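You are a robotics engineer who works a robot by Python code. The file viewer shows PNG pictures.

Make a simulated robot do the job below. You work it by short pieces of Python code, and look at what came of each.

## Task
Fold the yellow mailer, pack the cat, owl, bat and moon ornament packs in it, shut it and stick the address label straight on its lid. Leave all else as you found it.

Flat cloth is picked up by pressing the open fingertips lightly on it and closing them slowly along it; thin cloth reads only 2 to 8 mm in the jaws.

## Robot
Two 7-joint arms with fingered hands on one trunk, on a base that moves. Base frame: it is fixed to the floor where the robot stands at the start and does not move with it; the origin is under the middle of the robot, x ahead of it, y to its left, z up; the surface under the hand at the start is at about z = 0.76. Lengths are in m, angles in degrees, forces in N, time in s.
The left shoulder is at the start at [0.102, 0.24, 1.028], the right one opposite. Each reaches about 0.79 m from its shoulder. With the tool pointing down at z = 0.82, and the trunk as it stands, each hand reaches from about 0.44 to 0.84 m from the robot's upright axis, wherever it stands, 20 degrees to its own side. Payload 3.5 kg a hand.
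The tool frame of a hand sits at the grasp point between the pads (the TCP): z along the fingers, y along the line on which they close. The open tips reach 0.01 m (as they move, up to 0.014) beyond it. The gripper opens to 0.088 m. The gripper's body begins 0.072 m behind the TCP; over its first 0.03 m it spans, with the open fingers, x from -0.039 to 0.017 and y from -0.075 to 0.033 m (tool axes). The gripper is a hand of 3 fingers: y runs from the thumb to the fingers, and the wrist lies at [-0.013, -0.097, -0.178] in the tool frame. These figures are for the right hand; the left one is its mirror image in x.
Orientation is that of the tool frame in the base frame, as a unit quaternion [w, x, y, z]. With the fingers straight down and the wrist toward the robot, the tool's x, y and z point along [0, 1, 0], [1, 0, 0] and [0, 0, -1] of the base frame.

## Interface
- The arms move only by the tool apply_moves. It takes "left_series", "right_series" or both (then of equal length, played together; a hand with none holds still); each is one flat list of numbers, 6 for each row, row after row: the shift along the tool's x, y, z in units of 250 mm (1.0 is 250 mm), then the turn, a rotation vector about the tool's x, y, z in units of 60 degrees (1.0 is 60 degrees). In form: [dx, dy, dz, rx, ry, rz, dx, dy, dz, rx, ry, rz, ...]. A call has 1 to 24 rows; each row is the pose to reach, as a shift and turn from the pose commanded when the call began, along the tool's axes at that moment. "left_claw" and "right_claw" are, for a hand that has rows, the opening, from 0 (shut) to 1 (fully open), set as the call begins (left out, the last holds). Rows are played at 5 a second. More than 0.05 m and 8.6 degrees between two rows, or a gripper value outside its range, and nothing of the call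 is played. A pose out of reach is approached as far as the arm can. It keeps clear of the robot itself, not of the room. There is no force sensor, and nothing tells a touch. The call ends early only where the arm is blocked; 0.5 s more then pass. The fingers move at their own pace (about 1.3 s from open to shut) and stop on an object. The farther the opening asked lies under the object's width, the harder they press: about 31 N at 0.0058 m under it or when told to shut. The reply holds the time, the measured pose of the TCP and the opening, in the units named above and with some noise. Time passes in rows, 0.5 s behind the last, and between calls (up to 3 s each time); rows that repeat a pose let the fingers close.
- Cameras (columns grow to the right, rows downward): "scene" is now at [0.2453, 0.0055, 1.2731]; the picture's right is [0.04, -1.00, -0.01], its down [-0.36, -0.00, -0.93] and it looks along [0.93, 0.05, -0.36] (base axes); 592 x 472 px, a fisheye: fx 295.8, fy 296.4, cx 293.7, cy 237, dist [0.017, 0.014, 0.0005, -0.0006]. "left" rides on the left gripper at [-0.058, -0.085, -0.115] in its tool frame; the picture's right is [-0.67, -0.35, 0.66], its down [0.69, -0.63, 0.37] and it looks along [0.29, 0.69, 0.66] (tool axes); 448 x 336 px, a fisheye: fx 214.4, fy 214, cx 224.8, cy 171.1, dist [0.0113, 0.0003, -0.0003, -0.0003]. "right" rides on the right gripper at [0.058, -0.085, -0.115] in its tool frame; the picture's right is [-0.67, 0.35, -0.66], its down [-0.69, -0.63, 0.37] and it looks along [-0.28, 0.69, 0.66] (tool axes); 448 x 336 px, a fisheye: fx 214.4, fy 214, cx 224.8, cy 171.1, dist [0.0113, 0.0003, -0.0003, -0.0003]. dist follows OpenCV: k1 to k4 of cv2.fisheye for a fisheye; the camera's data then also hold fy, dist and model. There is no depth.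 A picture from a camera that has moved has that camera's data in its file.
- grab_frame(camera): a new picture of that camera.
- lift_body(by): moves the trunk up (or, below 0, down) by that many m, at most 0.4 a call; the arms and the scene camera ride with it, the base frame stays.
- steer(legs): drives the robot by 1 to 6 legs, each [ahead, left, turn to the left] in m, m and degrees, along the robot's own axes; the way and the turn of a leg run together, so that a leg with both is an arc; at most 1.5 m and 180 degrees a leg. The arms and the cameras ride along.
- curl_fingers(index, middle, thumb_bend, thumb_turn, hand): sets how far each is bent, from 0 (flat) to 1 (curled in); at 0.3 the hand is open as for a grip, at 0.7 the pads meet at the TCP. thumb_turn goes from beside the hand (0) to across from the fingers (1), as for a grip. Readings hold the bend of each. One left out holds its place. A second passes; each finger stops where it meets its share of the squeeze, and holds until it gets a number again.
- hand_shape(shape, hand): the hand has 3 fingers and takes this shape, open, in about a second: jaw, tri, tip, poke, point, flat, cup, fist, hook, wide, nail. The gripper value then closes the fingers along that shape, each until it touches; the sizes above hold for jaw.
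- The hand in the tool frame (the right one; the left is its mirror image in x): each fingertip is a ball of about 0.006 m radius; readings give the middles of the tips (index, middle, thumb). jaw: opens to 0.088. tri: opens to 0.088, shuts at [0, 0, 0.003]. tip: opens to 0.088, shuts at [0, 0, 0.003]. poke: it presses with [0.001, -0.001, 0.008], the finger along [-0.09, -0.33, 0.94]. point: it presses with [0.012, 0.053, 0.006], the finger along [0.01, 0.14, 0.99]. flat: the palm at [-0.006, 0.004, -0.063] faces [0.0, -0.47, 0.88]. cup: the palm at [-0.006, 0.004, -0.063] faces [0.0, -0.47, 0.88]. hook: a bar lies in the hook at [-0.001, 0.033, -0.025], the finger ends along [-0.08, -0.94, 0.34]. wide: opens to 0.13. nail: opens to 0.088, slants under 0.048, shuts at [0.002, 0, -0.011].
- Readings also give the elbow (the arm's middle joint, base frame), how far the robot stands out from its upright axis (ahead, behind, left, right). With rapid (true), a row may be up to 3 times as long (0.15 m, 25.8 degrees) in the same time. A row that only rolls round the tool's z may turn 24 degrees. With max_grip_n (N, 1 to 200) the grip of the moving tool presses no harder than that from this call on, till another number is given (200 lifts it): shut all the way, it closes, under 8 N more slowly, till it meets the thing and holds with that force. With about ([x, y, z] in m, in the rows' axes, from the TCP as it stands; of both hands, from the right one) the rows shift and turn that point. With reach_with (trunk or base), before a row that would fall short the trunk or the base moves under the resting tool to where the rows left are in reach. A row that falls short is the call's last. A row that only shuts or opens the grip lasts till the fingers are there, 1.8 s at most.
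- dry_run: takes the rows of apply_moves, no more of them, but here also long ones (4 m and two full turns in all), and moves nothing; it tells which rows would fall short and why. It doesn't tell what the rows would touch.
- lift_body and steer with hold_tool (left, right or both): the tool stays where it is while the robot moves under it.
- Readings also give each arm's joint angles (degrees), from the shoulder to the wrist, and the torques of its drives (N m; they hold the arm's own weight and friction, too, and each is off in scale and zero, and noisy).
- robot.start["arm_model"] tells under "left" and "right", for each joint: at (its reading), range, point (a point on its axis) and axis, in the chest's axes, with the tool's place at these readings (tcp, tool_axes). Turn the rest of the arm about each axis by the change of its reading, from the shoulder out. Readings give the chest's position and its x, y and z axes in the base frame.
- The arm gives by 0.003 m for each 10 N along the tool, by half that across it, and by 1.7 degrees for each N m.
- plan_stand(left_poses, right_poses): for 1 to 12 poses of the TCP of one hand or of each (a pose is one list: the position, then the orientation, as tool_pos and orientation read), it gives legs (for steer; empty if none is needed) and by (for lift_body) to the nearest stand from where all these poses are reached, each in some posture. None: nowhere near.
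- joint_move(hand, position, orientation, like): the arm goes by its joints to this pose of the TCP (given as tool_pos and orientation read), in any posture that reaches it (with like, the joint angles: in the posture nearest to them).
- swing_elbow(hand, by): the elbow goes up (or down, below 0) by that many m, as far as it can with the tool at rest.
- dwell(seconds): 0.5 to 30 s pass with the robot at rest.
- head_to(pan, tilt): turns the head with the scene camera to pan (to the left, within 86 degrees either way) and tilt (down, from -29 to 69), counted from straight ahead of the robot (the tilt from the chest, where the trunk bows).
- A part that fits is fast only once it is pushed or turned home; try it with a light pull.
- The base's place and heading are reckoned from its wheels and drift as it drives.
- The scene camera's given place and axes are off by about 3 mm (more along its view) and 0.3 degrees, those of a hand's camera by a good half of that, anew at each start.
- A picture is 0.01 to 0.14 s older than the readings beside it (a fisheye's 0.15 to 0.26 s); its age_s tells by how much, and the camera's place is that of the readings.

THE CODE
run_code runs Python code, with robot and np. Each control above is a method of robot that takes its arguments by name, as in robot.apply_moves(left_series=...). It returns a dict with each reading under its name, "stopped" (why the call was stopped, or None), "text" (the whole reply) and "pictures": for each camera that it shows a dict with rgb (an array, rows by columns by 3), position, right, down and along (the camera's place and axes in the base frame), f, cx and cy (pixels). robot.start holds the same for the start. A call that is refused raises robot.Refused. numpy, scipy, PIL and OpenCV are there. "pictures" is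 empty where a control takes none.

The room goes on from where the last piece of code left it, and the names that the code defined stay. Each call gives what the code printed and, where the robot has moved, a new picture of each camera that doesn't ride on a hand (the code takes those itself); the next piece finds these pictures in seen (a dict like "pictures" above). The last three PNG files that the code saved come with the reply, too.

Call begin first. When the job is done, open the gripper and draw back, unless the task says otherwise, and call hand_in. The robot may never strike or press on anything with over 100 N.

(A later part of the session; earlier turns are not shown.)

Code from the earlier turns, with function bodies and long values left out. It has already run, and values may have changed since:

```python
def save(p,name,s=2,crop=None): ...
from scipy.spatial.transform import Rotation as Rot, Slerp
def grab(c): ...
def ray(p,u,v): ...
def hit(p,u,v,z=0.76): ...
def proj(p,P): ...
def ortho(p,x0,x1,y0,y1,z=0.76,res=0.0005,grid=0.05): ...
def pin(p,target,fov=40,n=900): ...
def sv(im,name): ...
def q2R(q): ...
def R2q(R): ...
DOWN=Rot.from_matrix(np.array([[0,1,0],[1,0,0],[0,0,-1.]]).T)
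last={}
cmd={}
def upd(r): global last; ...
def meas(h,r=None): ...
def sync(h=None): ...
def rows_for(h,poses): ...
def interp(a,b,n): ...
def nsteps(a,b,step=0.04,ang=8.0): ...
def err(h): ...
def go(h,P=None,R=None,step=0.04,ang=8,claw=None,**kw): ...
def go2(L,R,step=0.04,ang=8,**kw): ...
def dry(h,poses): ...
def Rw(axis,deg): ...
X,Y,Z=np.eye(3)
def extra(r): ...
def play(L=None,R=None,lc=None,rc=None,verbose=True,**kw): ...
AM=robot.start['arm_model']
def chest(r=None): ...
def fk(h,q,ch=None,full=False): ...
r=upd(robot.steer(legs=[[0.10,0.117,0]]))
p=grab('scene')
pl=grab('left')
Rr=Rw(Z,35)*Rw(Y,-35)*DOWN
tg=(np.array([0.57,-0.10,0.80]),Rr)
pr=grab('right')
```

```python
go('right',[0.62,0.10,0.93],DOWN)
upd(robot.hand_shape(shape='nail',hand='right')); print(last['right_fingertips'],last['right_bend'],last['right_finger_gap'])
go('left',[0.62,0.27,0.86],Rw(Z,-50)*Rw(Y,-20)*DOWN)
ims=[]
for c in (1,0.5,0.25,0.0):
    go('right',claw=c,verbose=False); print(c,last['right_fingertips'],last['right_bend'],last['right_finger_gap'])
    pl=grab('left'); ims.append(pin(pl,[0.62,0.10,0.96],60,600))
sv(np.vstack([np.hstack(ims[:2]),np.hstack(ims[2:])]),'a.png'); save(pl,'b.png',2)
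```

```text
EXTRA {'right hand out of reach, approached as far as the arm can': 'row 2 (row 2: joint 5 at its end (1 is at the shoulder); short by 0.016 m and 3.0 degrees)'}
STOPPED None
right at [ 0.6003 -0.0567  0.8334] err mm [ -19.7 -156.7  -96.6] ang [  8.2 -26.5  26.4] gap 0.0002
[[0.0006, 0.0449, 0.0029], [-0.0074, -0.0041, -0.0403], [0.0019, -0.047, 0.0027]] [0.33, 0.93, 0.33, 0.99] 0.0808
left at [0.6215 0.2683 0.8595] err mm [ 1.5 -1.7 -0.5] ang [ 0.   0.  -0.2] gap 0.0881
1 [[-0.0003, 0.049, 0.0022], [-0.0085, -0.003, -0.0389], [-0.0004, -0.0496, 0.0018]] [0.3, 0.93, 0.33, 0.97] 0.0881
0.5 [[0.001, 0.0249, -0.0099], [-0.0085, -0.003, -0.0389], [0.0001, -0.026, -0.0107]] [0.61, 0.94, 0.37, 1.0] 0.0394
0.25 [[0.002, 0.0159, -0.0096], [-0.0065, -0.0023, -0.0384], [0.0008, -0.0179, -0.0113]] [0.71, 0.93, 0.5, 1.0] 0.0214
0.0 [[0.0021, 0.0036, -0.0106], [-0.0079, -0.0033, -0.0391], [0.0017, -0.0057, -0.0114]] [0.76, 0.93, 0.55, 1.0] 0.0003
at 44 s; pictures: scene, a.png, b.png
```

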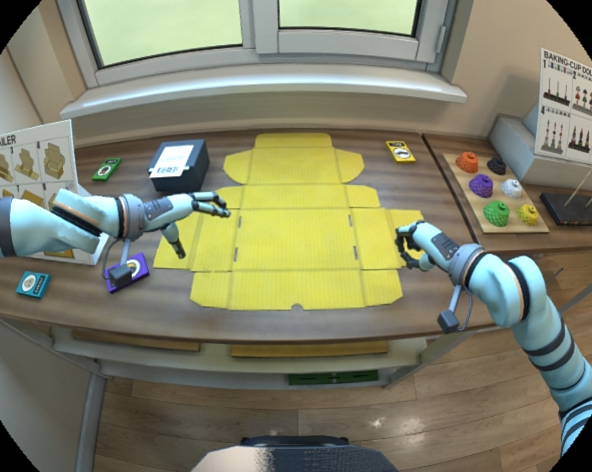

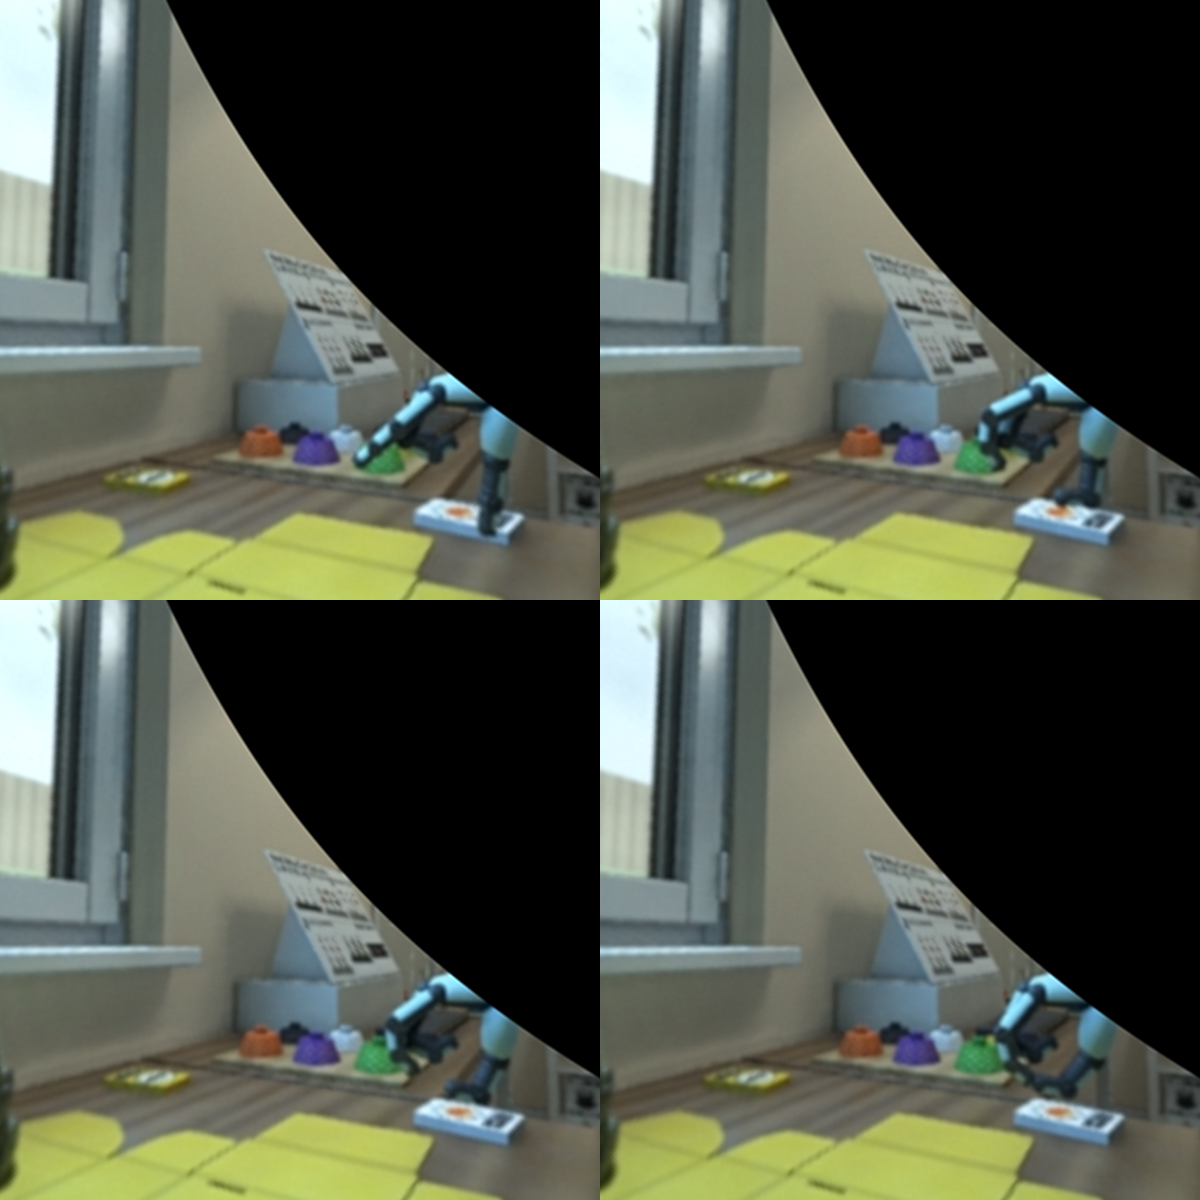

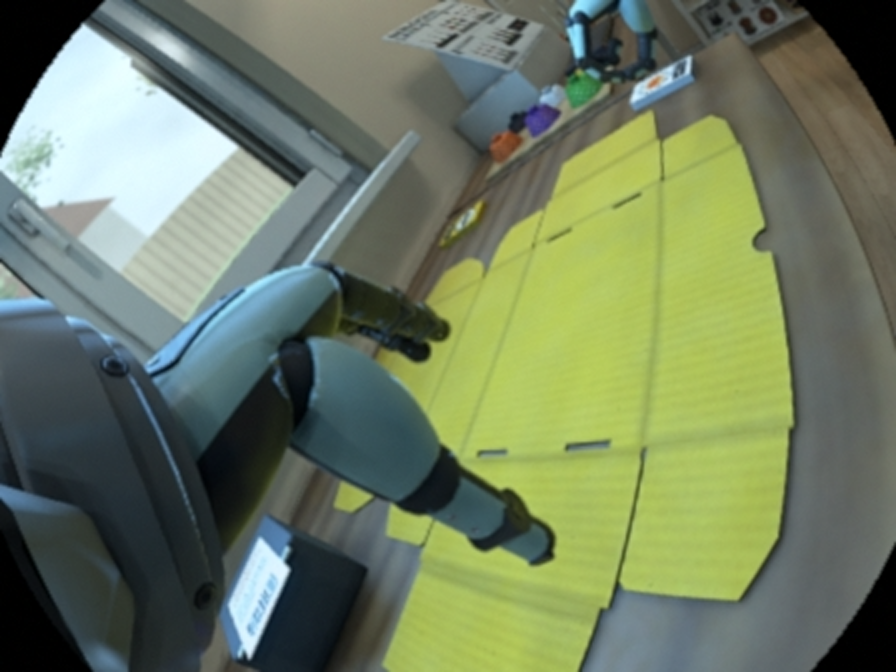

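```python
class Fail(Exception): pass
_play=play
def play(*a,soft=False,**k):
    ok=_play(*a,**k)
    if not ok and not soft: raise Fail('move failed')
    return ok
def _rot(a,t):
    K=np.array([[0,-a[2],a[1]],[a[2],0,-a[0]],[-a[1],a[0],0]]); return np.eye(3)+np.sin(t)*K+(1-np.cos(t))*K@K
_M={h:dict(ax=[np.array(a)/np.linalg.norm(a) for a in AM[h]['axis']],pt=np.array(AM[h]['point']),at=np.array(AM[h]['at']),tcp=np.array(AM[h]['tcp']),T=Rot.from_matrix(np.array(AM[h]['tool_axes']).T).as_matrix(),lo=np.array(AM[h]['range'])[:,0],hi=np.array(AM[h]['range'])[:,1]) for h in AM}
def fk2(h,q,ch):
    m=_M[h]; c,C=ch; Rr=C.copy(); t=c.copy(); pts=np.zeros((7,3)); axs=np.zeros((7,3))
    for i in range(7):
        pts[i]=Rr@m['pt'][i]+t; axs[i]=Rr@m['ax'][i]
        Rr=Rr@_rot(m['ax'][i],np.radians(q[i]-m['at'][i])); t=pts[i]-Rr@m['pt'][i]
    return Rr@m['tcp']+t,Rr@m['T'],pts,axs
def ik(h,P,R,q0,ch=None,it=60,center=0.0):
    ch=ch or chest(); m=_M[h]; q=np.array(q0,float); Rt=R.as_matrix()
    for k in range(it):
        p_,R_,pts,axs=fk2(h,q,ch)
        e=np.r_[P-p_,0.25*Rot.from_matrix(Rt@R_.T).as_rotvec()]
        if np.linalg.norm(e)<2e-4 and (center==0 or k>25): break
        J=np.vstack([np.cross(axs,p_-pts).T,0.25*axs.T])
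        Jp=J.T@np.linalg.inv(J@J.T+1e-4*np.eye(6))
        dq=Jp@e
        if center and k<25:
            x=(2*q-m['lo']-m['hi'])/(m['hi']-m['lo']); dq+=(np.eye(7)-Jp@J)@(-center*x**5)
        dq*=min(1,0.3/max(np.abs(dq).max(),1e-9))
        q=np.clip(q+np.degrees(dq),m['lo'],m['hi'])
    return q,np.linalg.norm(e),pts
def margin(h,q): return float(np.min(np.minimum(q-_M[h]['lo'],_M[h]['hi']-q)))
def postures(h,P,R,n=40,seed=0,ch=None):
    rng=np.random.default_rng(seed); out=[]
    for i in range(n):
        q,e,pts=ik(h,np.array(P,float),R,rng.uniform(_M[h]['lo'],_M[h]['hi']),ch,center=0.5)
        if e<1e-3 and not any(np.abs(q-o[0]).max()<25 for o in out): out.append((q,pts))
    out.sort(key=lambda o:-margin(h,o[0]))
    return out
def showp(h,P,R,**k):
    o=postures(h,P,R,**k)
    for q,pts in o: print(q.round(0),'margin',round(margin(h,q)),'elbow',pts[3].round(2))
    return o
for h,y in(('right',0.05),('left',0.19)):
    print(h); o=showp(h,[0.65,y,0.80],DOWN)
print(last['left_elbow'],last['left_joint angles'],last['right_joint angles'])
```

```text
right
[  76.   43.  -56.  112.   74. -112.  112.] margin 32 elbow [ 0.47 -0.24  0.94]
[  58.   23.  -30.  111.   65. -133.   98.] margin 31 elbow [ 0.43 -0.17  0.83]
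[ 97.  51. -82. 113.  76. -93. 119.] margin 31 elbow [ 0.49 -0.24  1.03]
[ 117.   49. -107.  113. -146.   73.  -96.] margin 18 elbow [ 0.49 -0.21  1.12]
[ 137.   38. -132.  112. -135.   50.  -73.] margin 15 elbow [ 0.48 -0.13  1.2 ]
[ 47. -12.  -4. 111. 113. 130. 143.] margin 11 elbow [ 0.35 -0.02  0.78]
[  47.  -18.   -0.  111.   20. -126.   49.] margin 5 elbow [0.34 0.   0.78]
[  65.   34.  -41.  112.  163.  125. -161.] margin 1 elbow [ 0.45 -0.21  0.87]
left
[  76.   43.  -57.  112.   74. -112.  113.] margin 32 elbow [0.48 0.48 0.94]
[ 97.  50. -82. 113.  76. -93. 119.] margin 31 elbow [0.49 0.48 1.03]
[  58.   22.  -30.  111.   64. -133.   98.] margin 31 elbow [0.43 0.41 0.83]
[ 118.   49. -107.  113. -146.   73.  -96.] margin 18 elbow [0.5  0.45 1.12]
[ 47. -12.  -5. 110. 113. 130. 143.] margin 11 elbow [0.35 0.26 0.78]
[  47.  -18.   -1.  111.   19. -126.   49.] margin 5 elbow [0.34 0.24 0.78]
[  65.   33.  -42.  112.  163.  125. -161.] margin 1 elbow [0.45 0.45 0.87]
[0.3612, 0.5819, 1.1339] [-57.3, 135.1, 60.8, 117.6, 47.4, -5.6, 57.6] [24.2, 52.4, -9.7, 137.7, -164.2, 66.7, -169.2]
at 44 s; pictures: none, as the robot has not moved
```

```python
QN=[90,48,-75,113,75,-100,117]
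def jm(h,P,R,like=QN):
    r=upd(robot.joint_move(hand=h,position=[float(x) for x in P],orientation=R2q(R),like=[float(x) for x in like]))
    cmd[h]=(np.array(P,float),R); ex=extra(r)
    if ex: print('EXTRA',ex)
    err(h); print(r[h+'_joint angles'],r[h+'_elbow'])
    if r['stopped']: print(r['stopped']); sync(h); raise Fail()
go('left',[0.60,0.30,1.0],Rw(Z,-20)*DOWN)
go('right',cmd['right'][0]+[0.02,-0.06,0.13],cmd['right'][1],soft=True)
print(last['right_joint angles'],last['left_joint angles'])
```

```text
left at [0.6    0.2982 1.001 ] err mm [ 0.  -1.8  1. ] ang [-0.1 -0.1 -0.2] gap 0.0881
right at [ 0.6232 -0.1164  0.9623] err mm [ 2.9  0.3 -1.1] ang [0.1 0.2 0. ] gap 0.0003
[32.4, 87.8, 0.1, 131.5, -127.3, 51.4, -157.2] [-10.9, 139.0, 45.6, 116.8, 121.1, -53.3, 56.2]
at 47 s; pictures: scene
```

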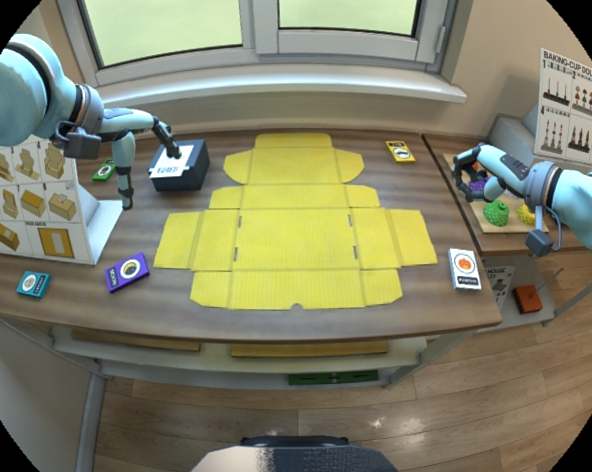

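```python
jm('right',[0.62,-0.03,0.98],DOWN)
jm('left',[0.62,0.27,0.98],DOWN)
```

```text
right at [ 0.6185 -0.0308  0.9798] err mm [-1.5 -0.8 -0.2] ang [-0.2  0.   0.1] gap 0.0003
[121.6, 75.4, -79.6, 123.4, 107.2, -95.3, 106.6] [0.414, -0.31, 1.1549]
left at [0.6194 0.2692 0.9813] err mm [-0.6 -0.8  1.3] ang [0. 0. 0.] gap 0.0881
[120.7, 74.6, -79.1, 123.4, 106.6, -95.4, 107.4] [0.417, 0.5539, 1.1559]
at 57 s; pictures: scene
```

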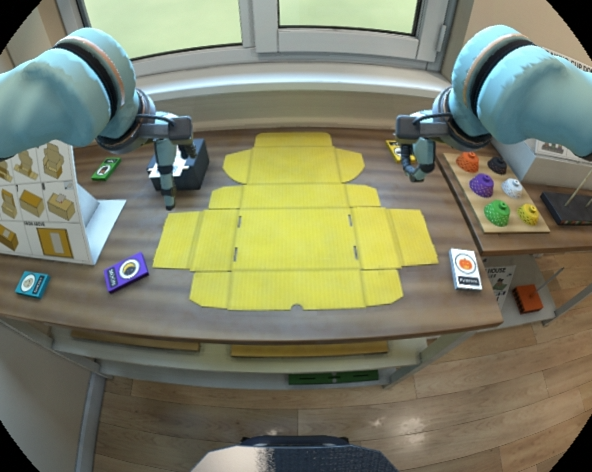

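```python
go('right',[0.60,0.04,0.88],DOWN,claw=0.5)
Rl=Rw(Z,-70)*Rw(Y,-30)*DOWN
tg=(np.array([0.70,0.08,0.88]),Rl)
print(tg[0]+Rl.apply([-0.058,-0.085,-0.115]))
print(dry('left',interp(cmd['left'],tg,10))['text'])
print(last['right_joint angles'])
```

```text
right at [0.5992 0.0395 0.8783] err mm [-0.8 -0.5 -1.7] ang [-0.2  0.1  0.1] gap 0.0426
[0.60065483 0.18336796 0.93709292]
every row is in reach
left fingertips at the last pose, as now bent (base frame): [[0.71, 0.037, 0.903], [0.724, 0.041, 0.902], [0.685, 0.12, 0.854]]
[113.9, 59.1, -86.4, 127.8, 91.0, -96.4, 128.2]
at 60 s; pictures: scene
```

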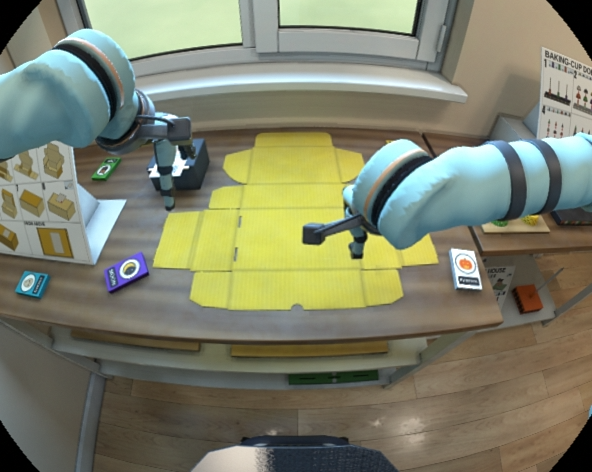

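```python
go('right',[0.60,0.04,0.92],DOWN)
go('left',[0.69,0.10,0.88],Rl)
print(last['left_elbow'],last['left_joint angles'])
ims=[]
for c in (0.5,0.25):
    go('right',claw=c,verbose=False); print(c,last['right_fingertips'],last['right_bend'],last['right_finger_gap'])
    pl=grab('left'); ims.append(pin(pl,[0.60,0.04,0.945],50,700))
sv(np.hstack(ims),'a.png'); save(pl,'b.png',2)
```

```text
right at [0.6005 0.0414 0.9195] err mm [ 0.5  1.4 -0.5] ang [-0.2  0.   0.1] gap 0.0426
left at [0.6896 0.1003 0.8783] err mm [-0.4  0.3 -1.7] ang [ 0.1  0.2 -0.3] gap 0.0881
[0.4803, 0.503, 1.0057] [87.7, 53.1, -68.2, 96.7, 110.8, -25.5, -15.8]
0.5 [[0.0004, 0.0278, -0.011], [-0.0076, -0.003, -0.0386], [0.0005, -0.0272, -0.0107]] [0.57, 0.93, 0.38, 1.0] 0.0426
0.25 [[0.0022, 0.0159, -0.011], [-0.0067, -0.0034, -0.0398], [0.0014, -0.0167, -0.0123]] [0.72, 0.93, 0.5, 1.0] 0.0213
at 65 s; pictures: scene, a.png, b.png
```

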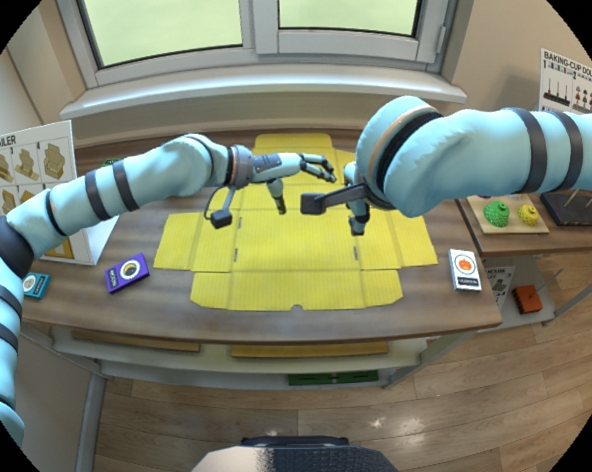

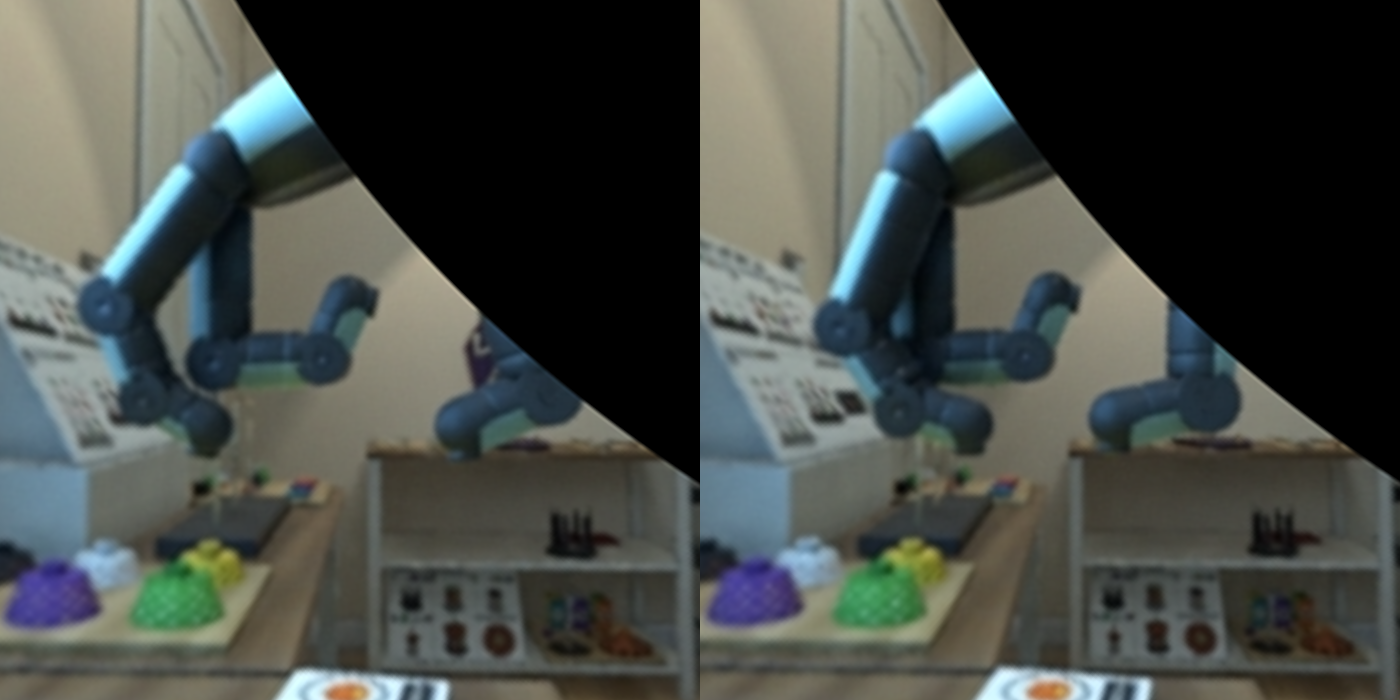

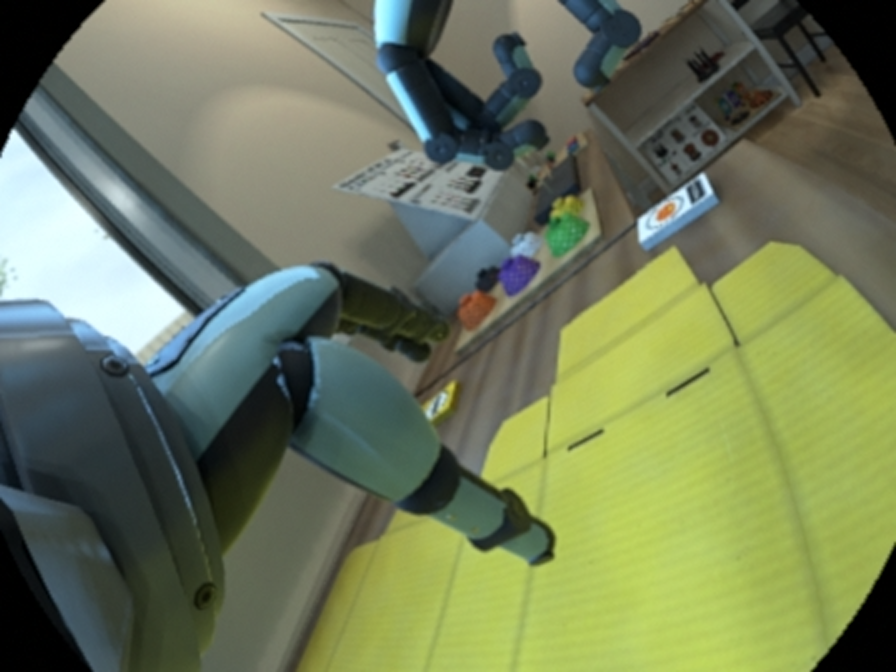

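```python
go('right',[0.60,0.04,0.90],DOWN,claw=0.5)
go('right',[0.615,0.085,0.90],DOWN,claw=0.5)
pl=grab('left'); print(pl['position'])
P,Rm=meas('right'); T=[P+Rm.apply(t) for t in last['right_fingertips']]
ims=[pin(pl,T[0],25,700),pin(pl,T[2],25,700)]
sv(np.hstack(ims),'a.png'); save(pl,'b.png',2)
```

```text
right at [0.6007 0.0396 0.8999] err mm [ 0.7 -0.4 -0.1] ang [-0.2  0.2  0.2] gap 0.0419
right at [0.6146 0.0853 0.9007] err mm [-0.4  0.3  0.7] ang [-0.4  0.2  0. ] gap 0.0433
[0.5919 0.2035 0.9353]
at 67 s; pictures: scene, a.png, b.png
```

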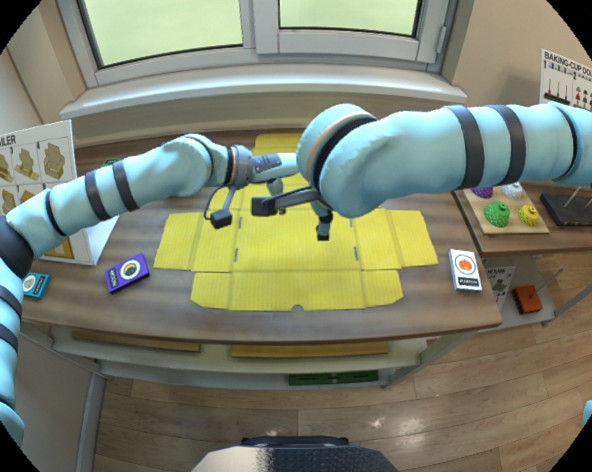

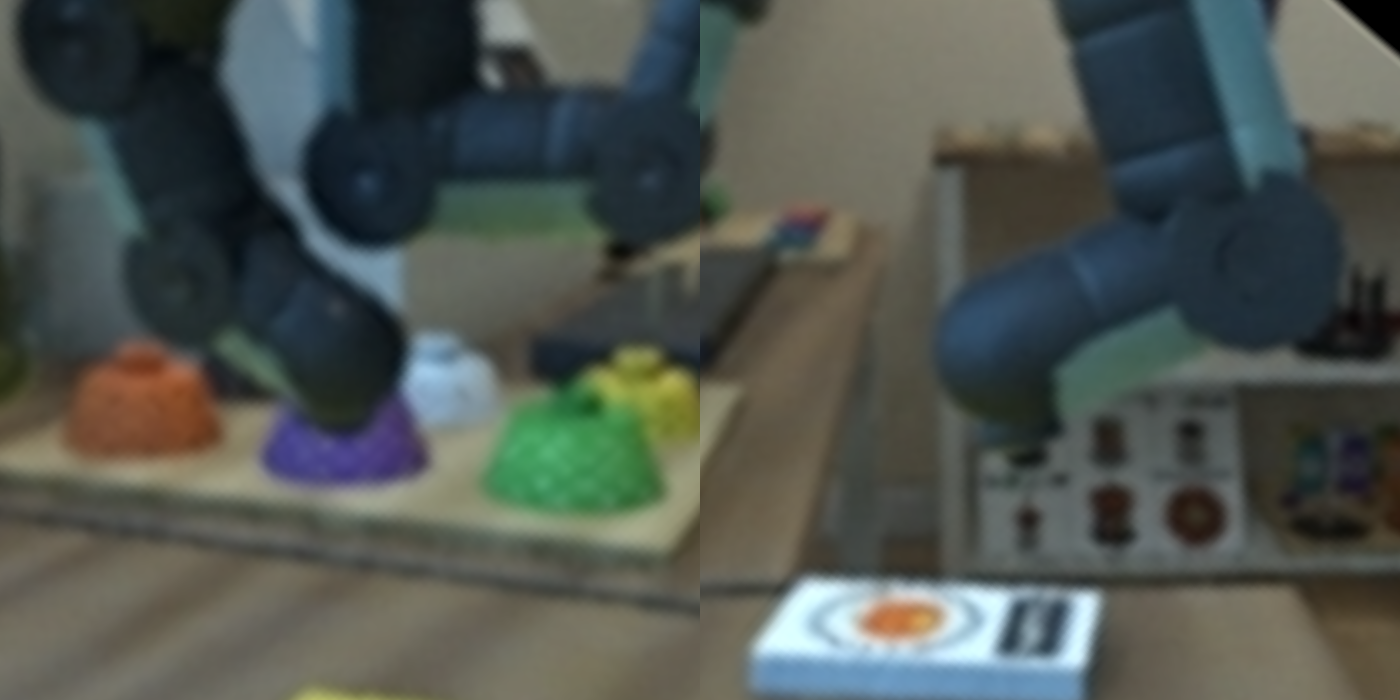

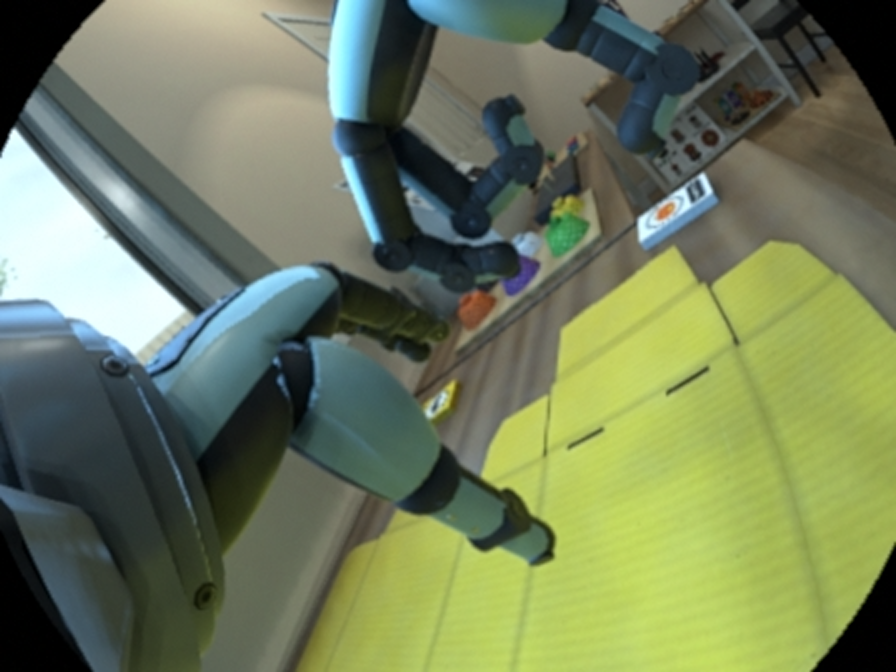

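```python
go('right',[0.60,-0.02,0.90],DOWN)
go('left',[0.69,0.20,0.88],Rw(Z,-25)*DOWN)
upd(robot.hand_shape(shape='poke',hand='left')); print(last['left_fingertips'],last['left_bend'])
def tips(h,r=None):
    r=r or last; P,Rm=meas(h,r); return np.array([P+Rm.apply(t) for t in r[h+'_fingertips']])
def wrench(h,tau0,r=None):
    r=r or last
    p_,R_,pts,axs=fk2(h,r[h+'_joint angles'],chest(r))
    J=np.cross(axs,p_-pts)
    dt=np.array(r[h+'_joint torques'])-tau0
    return -np.linalg.lstsq(J,dt,rcond=None)[0]
go('left',[0.69,0.20,0.785])
go('left',[0.69,0.20,0.780])
t0=np.array(last['left_joint torques'])
for z in np.arange(0.778,0.764,-0.001):
    go('left',[0.69,0.20,z],verbose=False)
    P,_=meas('left'); F=wrench('left',t0)
    print(round(z,4),P.round(4),last['left_fingertips'][0],last['left_bend'],F.round(1),(np.array(last['left_joint torques'])-t0).round(2))
    if P[2]-z>0.003 or F[2]>8: break
```

```text
right at [ 0.6004 -0.0183  0.896 ] err mm [ 0.4  1.7 -4. ] ang [-0.2  0.1  0. ] gap 0.0433
left at [0.6905 0.201  0.8805] err mm [0.5 1.  0.5] ang [ 0.2 -0.1  0.1] gap 0.0881
[[-0.0008, 0.0032, 0.0031], [0.0083, -0.0031, -0.0359], [-0.0113, 0.0021, -0.0311]] [0.69, 0.9, 1.0, 0.91]
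left at [0.6889 0.1983 0.7825] err mm [-1.1 -1.7 -2.5] ang [ 0.1 -0.2 -0.1] gap 0.0
left at [0.6898 0.2015 0.7781] err mm [-0.2  1.5 -1.9] ang [ 0.2 -0.3  0.1] gap 0.0
0.778 [0.6897 0.2004 0.7771] [-0.0018, 0.0013, 0.0023] [0.71, 0.93, 1.0, 1.0] [-1.   1.   1.1] [-0.14 -0.42 -0.12 -0.12  0.01  0.04 -0.01]
0.777 [0.6895 0.2004 0.7772] [-0.0018, 0.0013, 0.0023] [0.71, 0.93, 1.0, 1.0] [-0.8  0.5  0.5] [ 0.05 -0.13 -0.03 -0.21  0.04  0.06 -0.04]
0.776 [0.6903 0.2005 0.7754] [-0.0018, 0.0013, 0.0023] [0.71, 0.93, 1.0, 1.0] [-0.2  0.1  0.4] [-0.28  0.    0.06 -0.04  0.06  0.09 -0.03]
0.775 [0.6884 0.1998 0.7737] [-0.0018, 0.0013, 0.0023] [0.71, 0.93, 1.0, 1.0] [-0.   0.2  0.3] [-0.11 -0.1  -0.01  0.01  0.08  0.04 -0.01]
0.774 [0.6899 0.1993 0.7735] [-0.0018, 0.0013, 0.0023] [0.71, 0.93, 1.0, 1.0] [-0.7  1.   0.7] [ 0.2  -0.49 -0.2  -0.02 -0.02  0.04  0.01]
0.773 [0.69   0.1992 0.773 ] [-0.0018, 0.0013, 0.0023] [0.71, 0.93, 1.0, 1.0] [-1.9  2.2  1.9] [-0.04 -0.9   0.01 -0.22  0.02  0.08 -0.03]
0.772 [0.6906 0.2005 0.7722] [-0.0018, 0.0013, 0.0023] [0.71, 0.93, 1.0, 1.0] [-1.4  0.8  2. ] [-0.57 -0.27 -0.27 -0.33  0.03  0.06 -0.09]
0.771 [0.6908 0.2006 0.772 ] [-0.0018, 0.0013, 0.0023] [0.71, 0.93, 1.0, 1.0] [-0.9 -1.   4.5] [-2.22  0.18 -1.76 -0.47  0.21 -0.3  -0.18]
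0.77 [0.691  0.2004 0.7719] [-0.0014, 0.0002, 0.0033] [0.71, 0.93, 1.0, 1.0] [-1.1  2.6  7. ] [-2.35 -2.02 -2.17  0.28  0.65  0.02 -0.03]
0.769 [0.6898 0.1996 0.7724] [-0.0014, 0.0002, 0.0033] [0.71, 0.93, 1.0, 1.0] [-0.6  1.2  9.5] [-3.95 -1.74 -3.49  0.24  0.71 -0.25 -0.17]
at 77 s; pictures: scene
```

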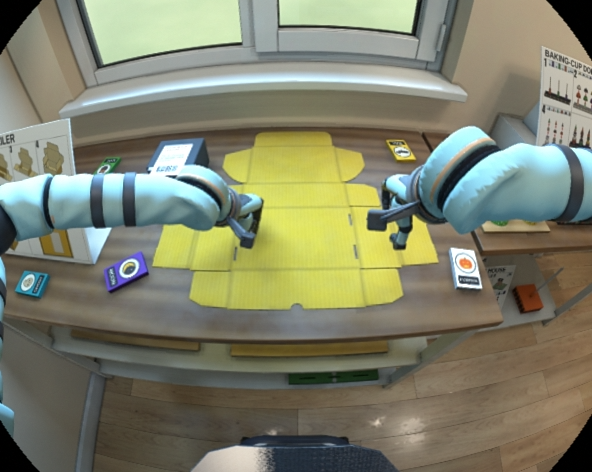

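```python
def tq(h): return np.array(last[h+'_joint torques'])
def tipgo(h,off,Pt,R=None,**k):
    R=R if R is not None else cmd[h][1]
    return go(h,np.array(Pt,float)-R.apply(off),R,**k)
def probe(h,d,step,n,Fmax,t0=None,show=True,fi=None):
    d=np.array(d,float); d/=np.linalg.norm(d)
    if t0 is None: t0=tq(h)
    for i in range(n):
        go(h,cmd[h][0]+d*step,verbose=False)
        F=wrench(h,t0)
        if show: print('cmd',cmd[h][0].round(4),'meas',meas(h)[0].round(4),'F',F.round(1), tips(h)[fi].round(4) if fi is not None else '')
        if -F@d>Fmax: return True
    return False
TH=np.array([0.0005,-0.027,-0.0107])
Rr=Rw(Y,-6)*DOWN
tipgo('right',TH,[0.522,0.04,0.80],Rr,claw=0.5)
tipgo('right',TH,[0.522,0.04,0.777],Rr,step=0.01)
tipgo('right',TH,[0.522,0.04,0.774],Rr,step=0.01)
print(tips('right'),last['right_joint angles'])
t0r=tq('right')
probe('right',-Z,0.001,10,2.5,t0r,fi=2)
pr=grab('right'); save(pr,'a.png',3)
```

```text
right at [0.5465 0.0415 0.7914] err mm [-3.5  2.  -0.8] ang [ 0.4  0.2 -0.1] gap 0.0433
right at [0.5498 0.0394 0.7684] err mm [-0.2 -0.1 -0.8] ang [0.4 0.2 0. ] gap 0.0433
right at [0.5498 0.04   0.7659] err mm [-0.2  0.5 -0.3] ang [0.2 0.4 0. ] gap 0.0433
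[[0.57631477 0.04114847 0.77935429]
 [0.54251759 0.0330312  0.80534873]
 [0.5197561  0.04135896 0.77411569]] [99.2, 50.6, -96.3, 136.3, 67.6, -108.1, 151.2]
cmd [0.55   0.0395 0.7652] meas [0.5499 0.04   0.766 ] F [ 0.  -0.2 -0.2] [0.5198 0.0413 0.7741]
cmd [0.55   0.0395 0.7642] meas [0.5486 0.041  0.7649] F [ 0.  -1.2  0.3] [0.5185 0.0423 0.773 ]
cmd [0.55   0.0395 0.7632] meas [0.5492 0.0394 0.7649] F [ 0.3  0.4 -0.1] [0.5191 0.0407 0.773 ]
cmd [0.55   0.0395 0.7622] meas [0.5499 0.04   0.7623] F [-0.7 -1.9  0.8] [0.5198 0.0413 0.7704]
cmd [0.55   0.0395 0.7612] meas [0.5496 0.0379 0.7607] F [ 0.2 -0.8 -0.4] [0.5195 0.0392 0.7688]
cmd [0.55   0.0395 0.7602] meas [0.549  0.0397 0.76  ] F [ 0.5 -0.3 -0.3] [0.5189 0.041  0.7681]
cmd [0.55   0.0395 0.7592] meas [0.5492 0.0393 0.7595] F [ 0.5 -0.1 -0.2] [0.5191 0.0406 0.7676]
cmd [0.55   0.0395 0.7582] meas [0.5501 0.0389 0.7579] F [ 0.3 -0.7 -0. ] [0.5214 0.0398 0.7658]
cmd [0.55   0.0395 0.7572] meas [0.5499 0.0388 0.7579] F [0.8 0.6 0.8] [0.5212 0.0397 0.7658]
cmd [0.55   0.0395 0.7562] meas [0.5497 0.0387 0.7577] F [ 0.4 -0.7  4. ] [0.521  0.0396 0.7656]
at 85 s; pictures: scene, a.png
```

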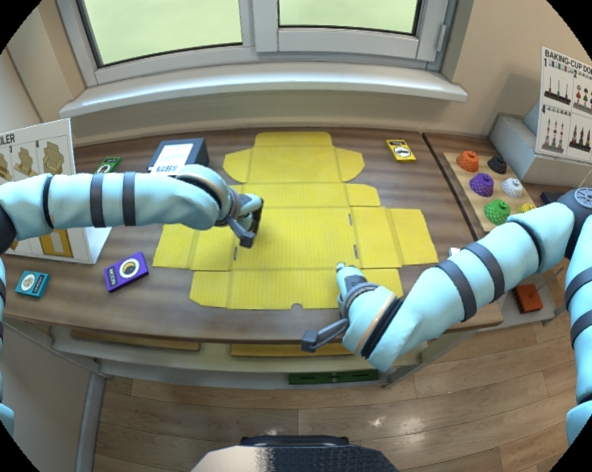

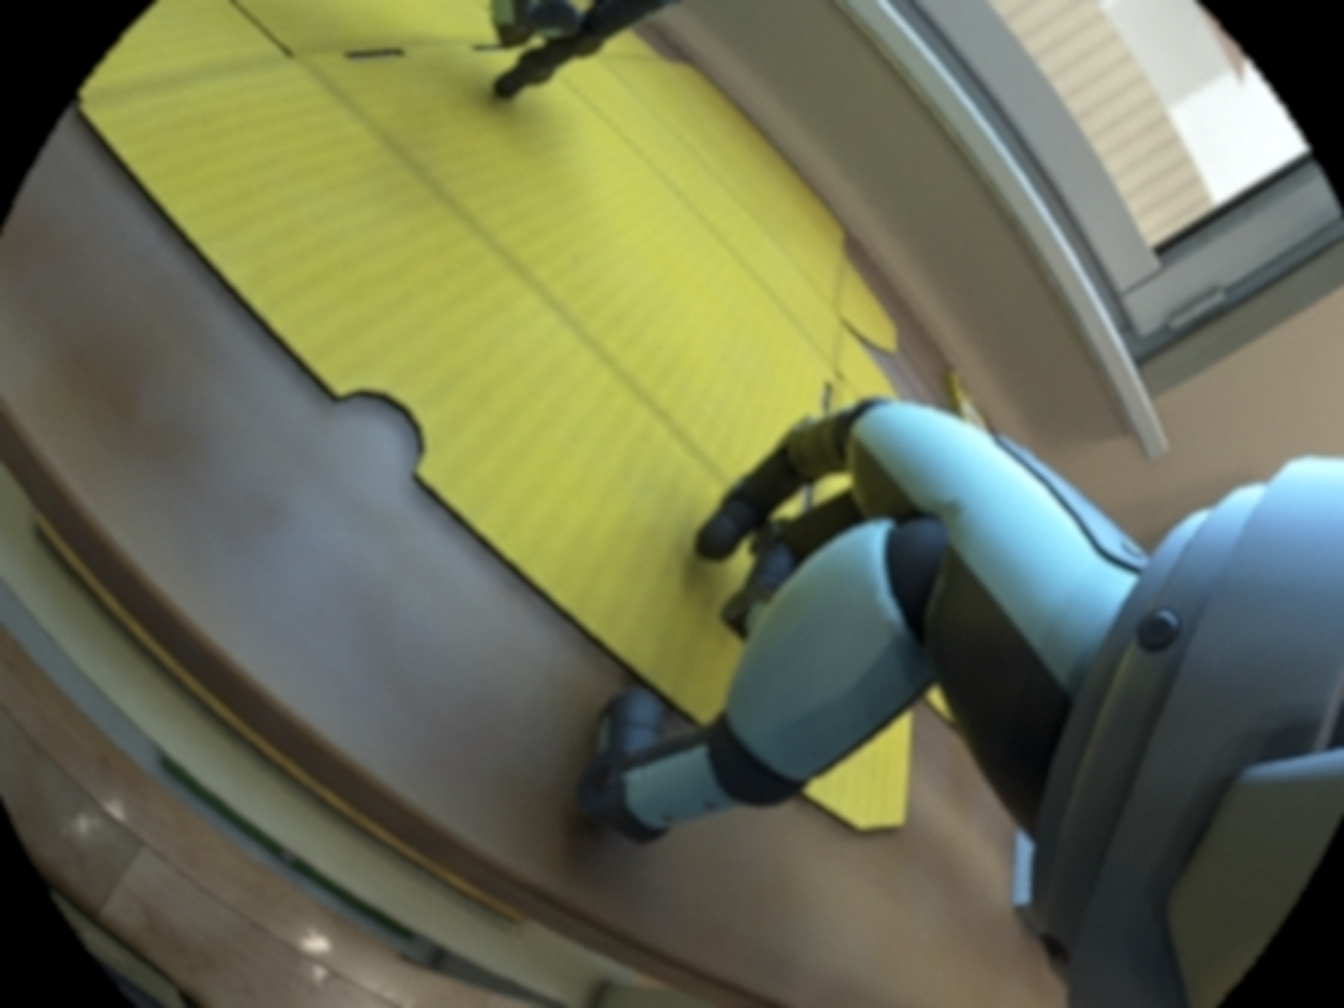

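```python
go('right',cmd['right'][0]+[0,0,0.0005],verbose=False)
probe('right',X,0.002,9,5,t0r,fi=2)
pr=grab('right'); save(pr,'a.png',5,crop=(120,130,320,310))
```

```text
cmd [0.552  0.0395 0.7567] meas [0.5521 0.038  0.759 ] F [0.2 0.9 0.4] [0.5221 0.0379 0.7675]
cmd [0.554  0.0395 0.7567] meas [0.5539 0.0391 0.7582] F [ 0.7  0.7 -1.1] [0.5239 0.039  0.7666]
cmd [0.556  0.0395 0.7567] meas [0.556  0.0389 0.7584] F [-1.4 -2.2  2.8] [0.526  0.0389 0.7669]
cmd [0.558  0.0395 0.7567] meas [0.5589 0.0393 0.7574] F [-0.2  0.6  2. ] [0.5293 0.0387 0.767 ]
cmd [0.56   0.0395 0.7567] meas [0.5584 0.0392 0.7579] F [-2.7  0.1  3.7] [0.529  0.0389 0.765 ]
cmd [0.562  0.0395 0.7567] meas [0.5596 0.0403 0.7582] F [-4.3 -0.8  4. ] [0.5289 0.0401 0.7661]
cmd [0.564  0.0395 0.7567] meas [0.5614 0.04   0.758 ] F [-6.5 -2.6  6.8] [0.5307 0.0397 0.7664]
at 91 s; pictures: scene, a.png
```

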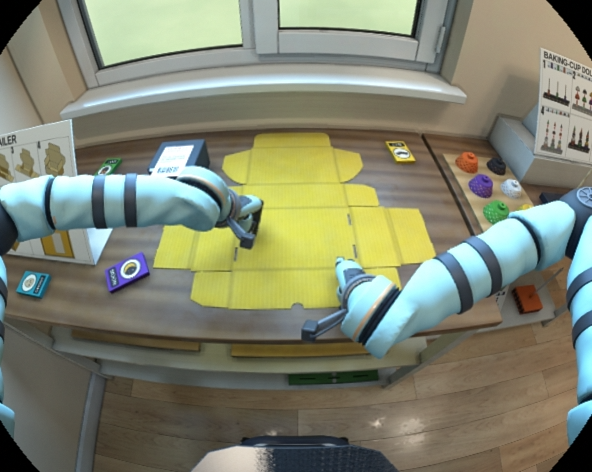

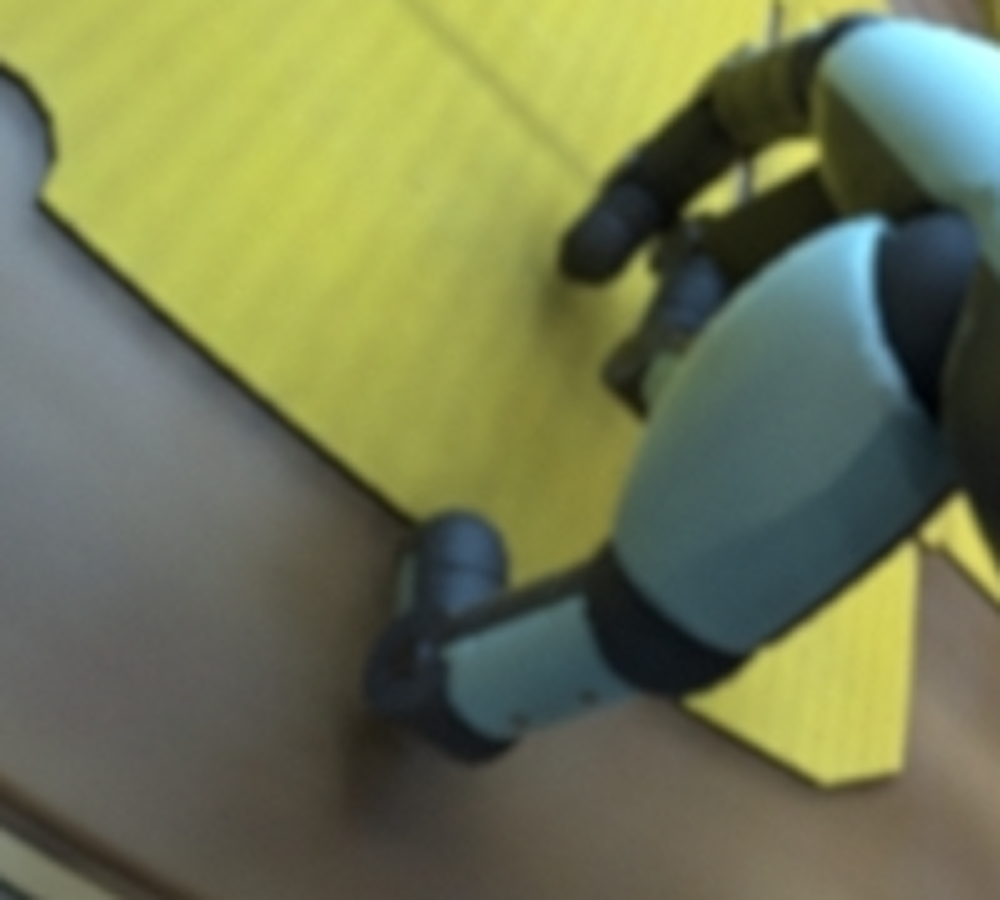

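```python
P0=cmd['right'][0].copy()
for a in (3,7,12,18):
    r_=0.078; d=np.array([r_*(1-np.cos(np.radians(a)))+0.001,0,r_*np.sin(np.radians(a))])
    go('right',P0+d,step=0.003,verbose=False); print(a,wrench('right',t0r).round(1),tips('right').round(4)[[0,2]])
    if a==7: pr7=grab('right')
pr=grab('right'); save(pr7,'a.png',2); save(pr,'b.png',3)
```

```text
3 [-2.6 -1.8  1.1] [[0.5913 0.0397 0.7736]
 [0.5355 0.0395 0.769 ]]
7 [-0.7 -1.7  1.1] [[0.5919 0.041  0.7786]
 [0.5356 0.0395 0.7728]]
12 [-0.9 -1.6  0.8] [[0.5936 0.0411 0.7851]
 [0.5373 0.0397 0.7793]]
18 [-1.  -0.9  0. ] [[0.5956 0.0394 0.795 ]
 [0.5393 0.0379 0.7892]]
at 95 s; pictures: scene, a.png, b.png
```

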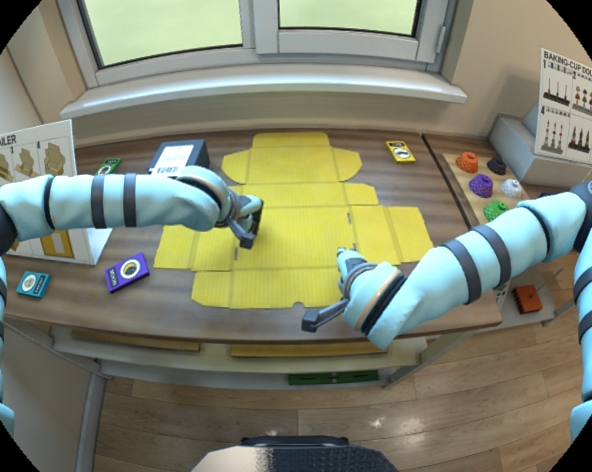

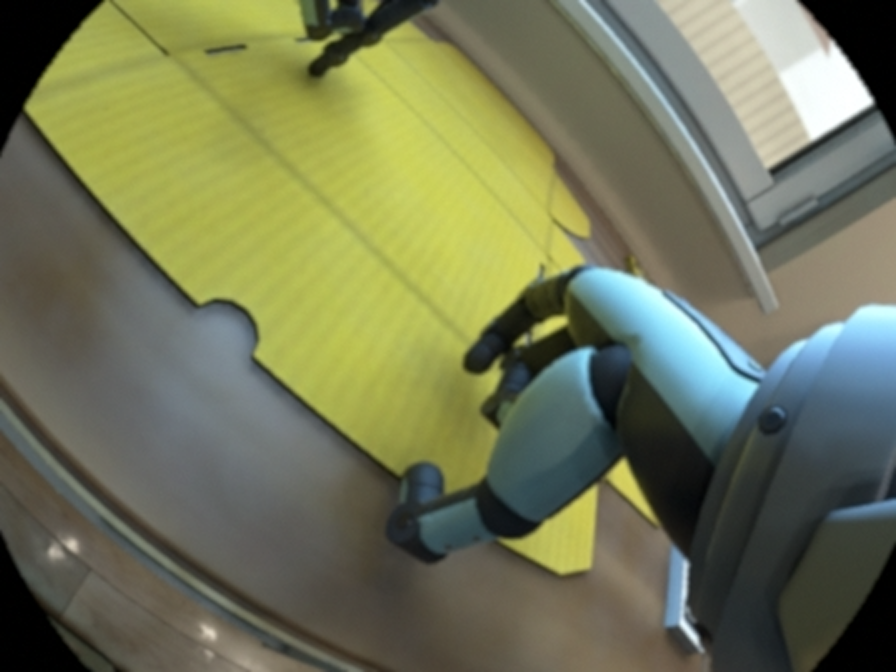

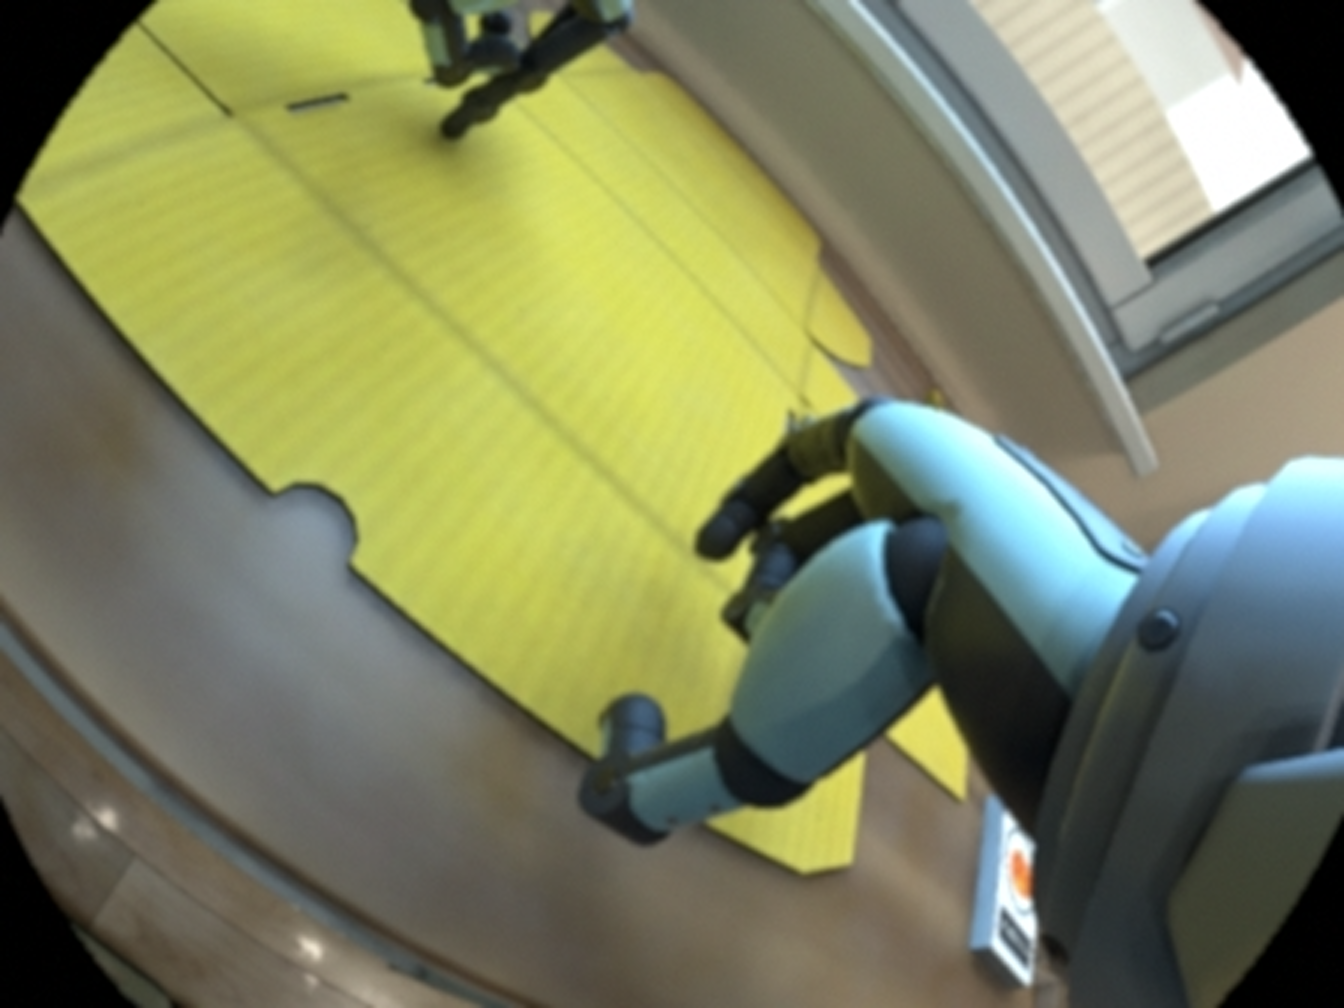

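```python
go('right',[0.54,0.0,0.84],DOWN)
go('left',cmd['left'][0]+[0,0,0.04])
upd(robot.hand_shape(shape='jaw',hand='left'))
go('left',[0.69,0.13,0.80],Rw(Z,-60)*DOWN,claw=1)
go('left',[0.69,0.13,0.778],step=0.01)
t0l=tq('left')
probe('left',-Z,0.0015,10,12,t0l,fi=1)
print(tips('left'),last['left_joint angles'],last['left_elbow'])
p=grab('scene'); sv(ortho(p,0.45,1.12,-0.25,0.5,res=0.0006),'a.png')
```

```text
right at [0.5386 0.0018 0.8413] err mm [-1.4  1.8  1.3] ang [-0.1 -0.2  0.2] gap 0.0442
left at [0.6917 0.2001 0.8094] err mm [1.7 0.1 0.4] ang [ 0.   0.2 -0.1] gap 0.0
left at [0.6895 0.128  0.8017] err mm [-0.5 -2.   1.7] ang [-0.3  0.3 -0.2] gap 0.083
left at [0.6899 0.1274 0.7795] err mm [-0.1 -2.6  1.5] ang [ 0.1  0.3 -0.2] gap 0.083
cmd [0.69   0.13   0.7765] meas [0.6912 0.1295 0.7781] F [-2.5  2.8  1.8] [0.724  0.0901 0.7745]
cmd [0.69  0.13  0.775] meas [0.6901 0.1291 0.7758] F [-1.7  2.2  1.5] [0.7229 0.0897 0.7722]
cmd [0.69   0.13   0.7735] meas [0.6897 0.13   0.7732] F [-2.3  2.8  0.8] [0.7225 0.0906 0.7696]
cmd [0.69  0.13  0.772] meas [0.6893 0.1302 0.7728] F [-1.9  2.4  3.1] [0.7221 0.0908 0.7692]
cmd [0.69   0.13   0.7705] meas [0.6897 0.1294 0.7723] F [0.3 0.2 3. ] [0.7235 0.0898 0.7689]
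cmd [0.69  0.13  0.769] meas [0.6903 0.1299 0.7705] F [-0.5  1.3  6.8] [0.7239 0.0909 0.7676]
cmd [0.69   0.13   0.7675] meas [0.6905 0.1299 0.7702] F [-0.7  1.9  8.6] [0.7239 0.0909 0.768 ]
cmd [0.69  0.13  0.766] meas [0.6902 0.1308 0.7712] F [-2.9  4.1 14.5] [0.7236 0.0918 0.7694]
[[0.71112232 0.08579771 0.76941394]
 [0.7235832  0.09181155 0.7694216 ]
 [0.66539282 0.17372622 0.76958639]] [98.7, 45.9, -88.2, 89.1, 96.5, -40.9, 17.7] [0.5061, 0.4575, 1.0335]
at 104 s; pictures: scene, a.png
```

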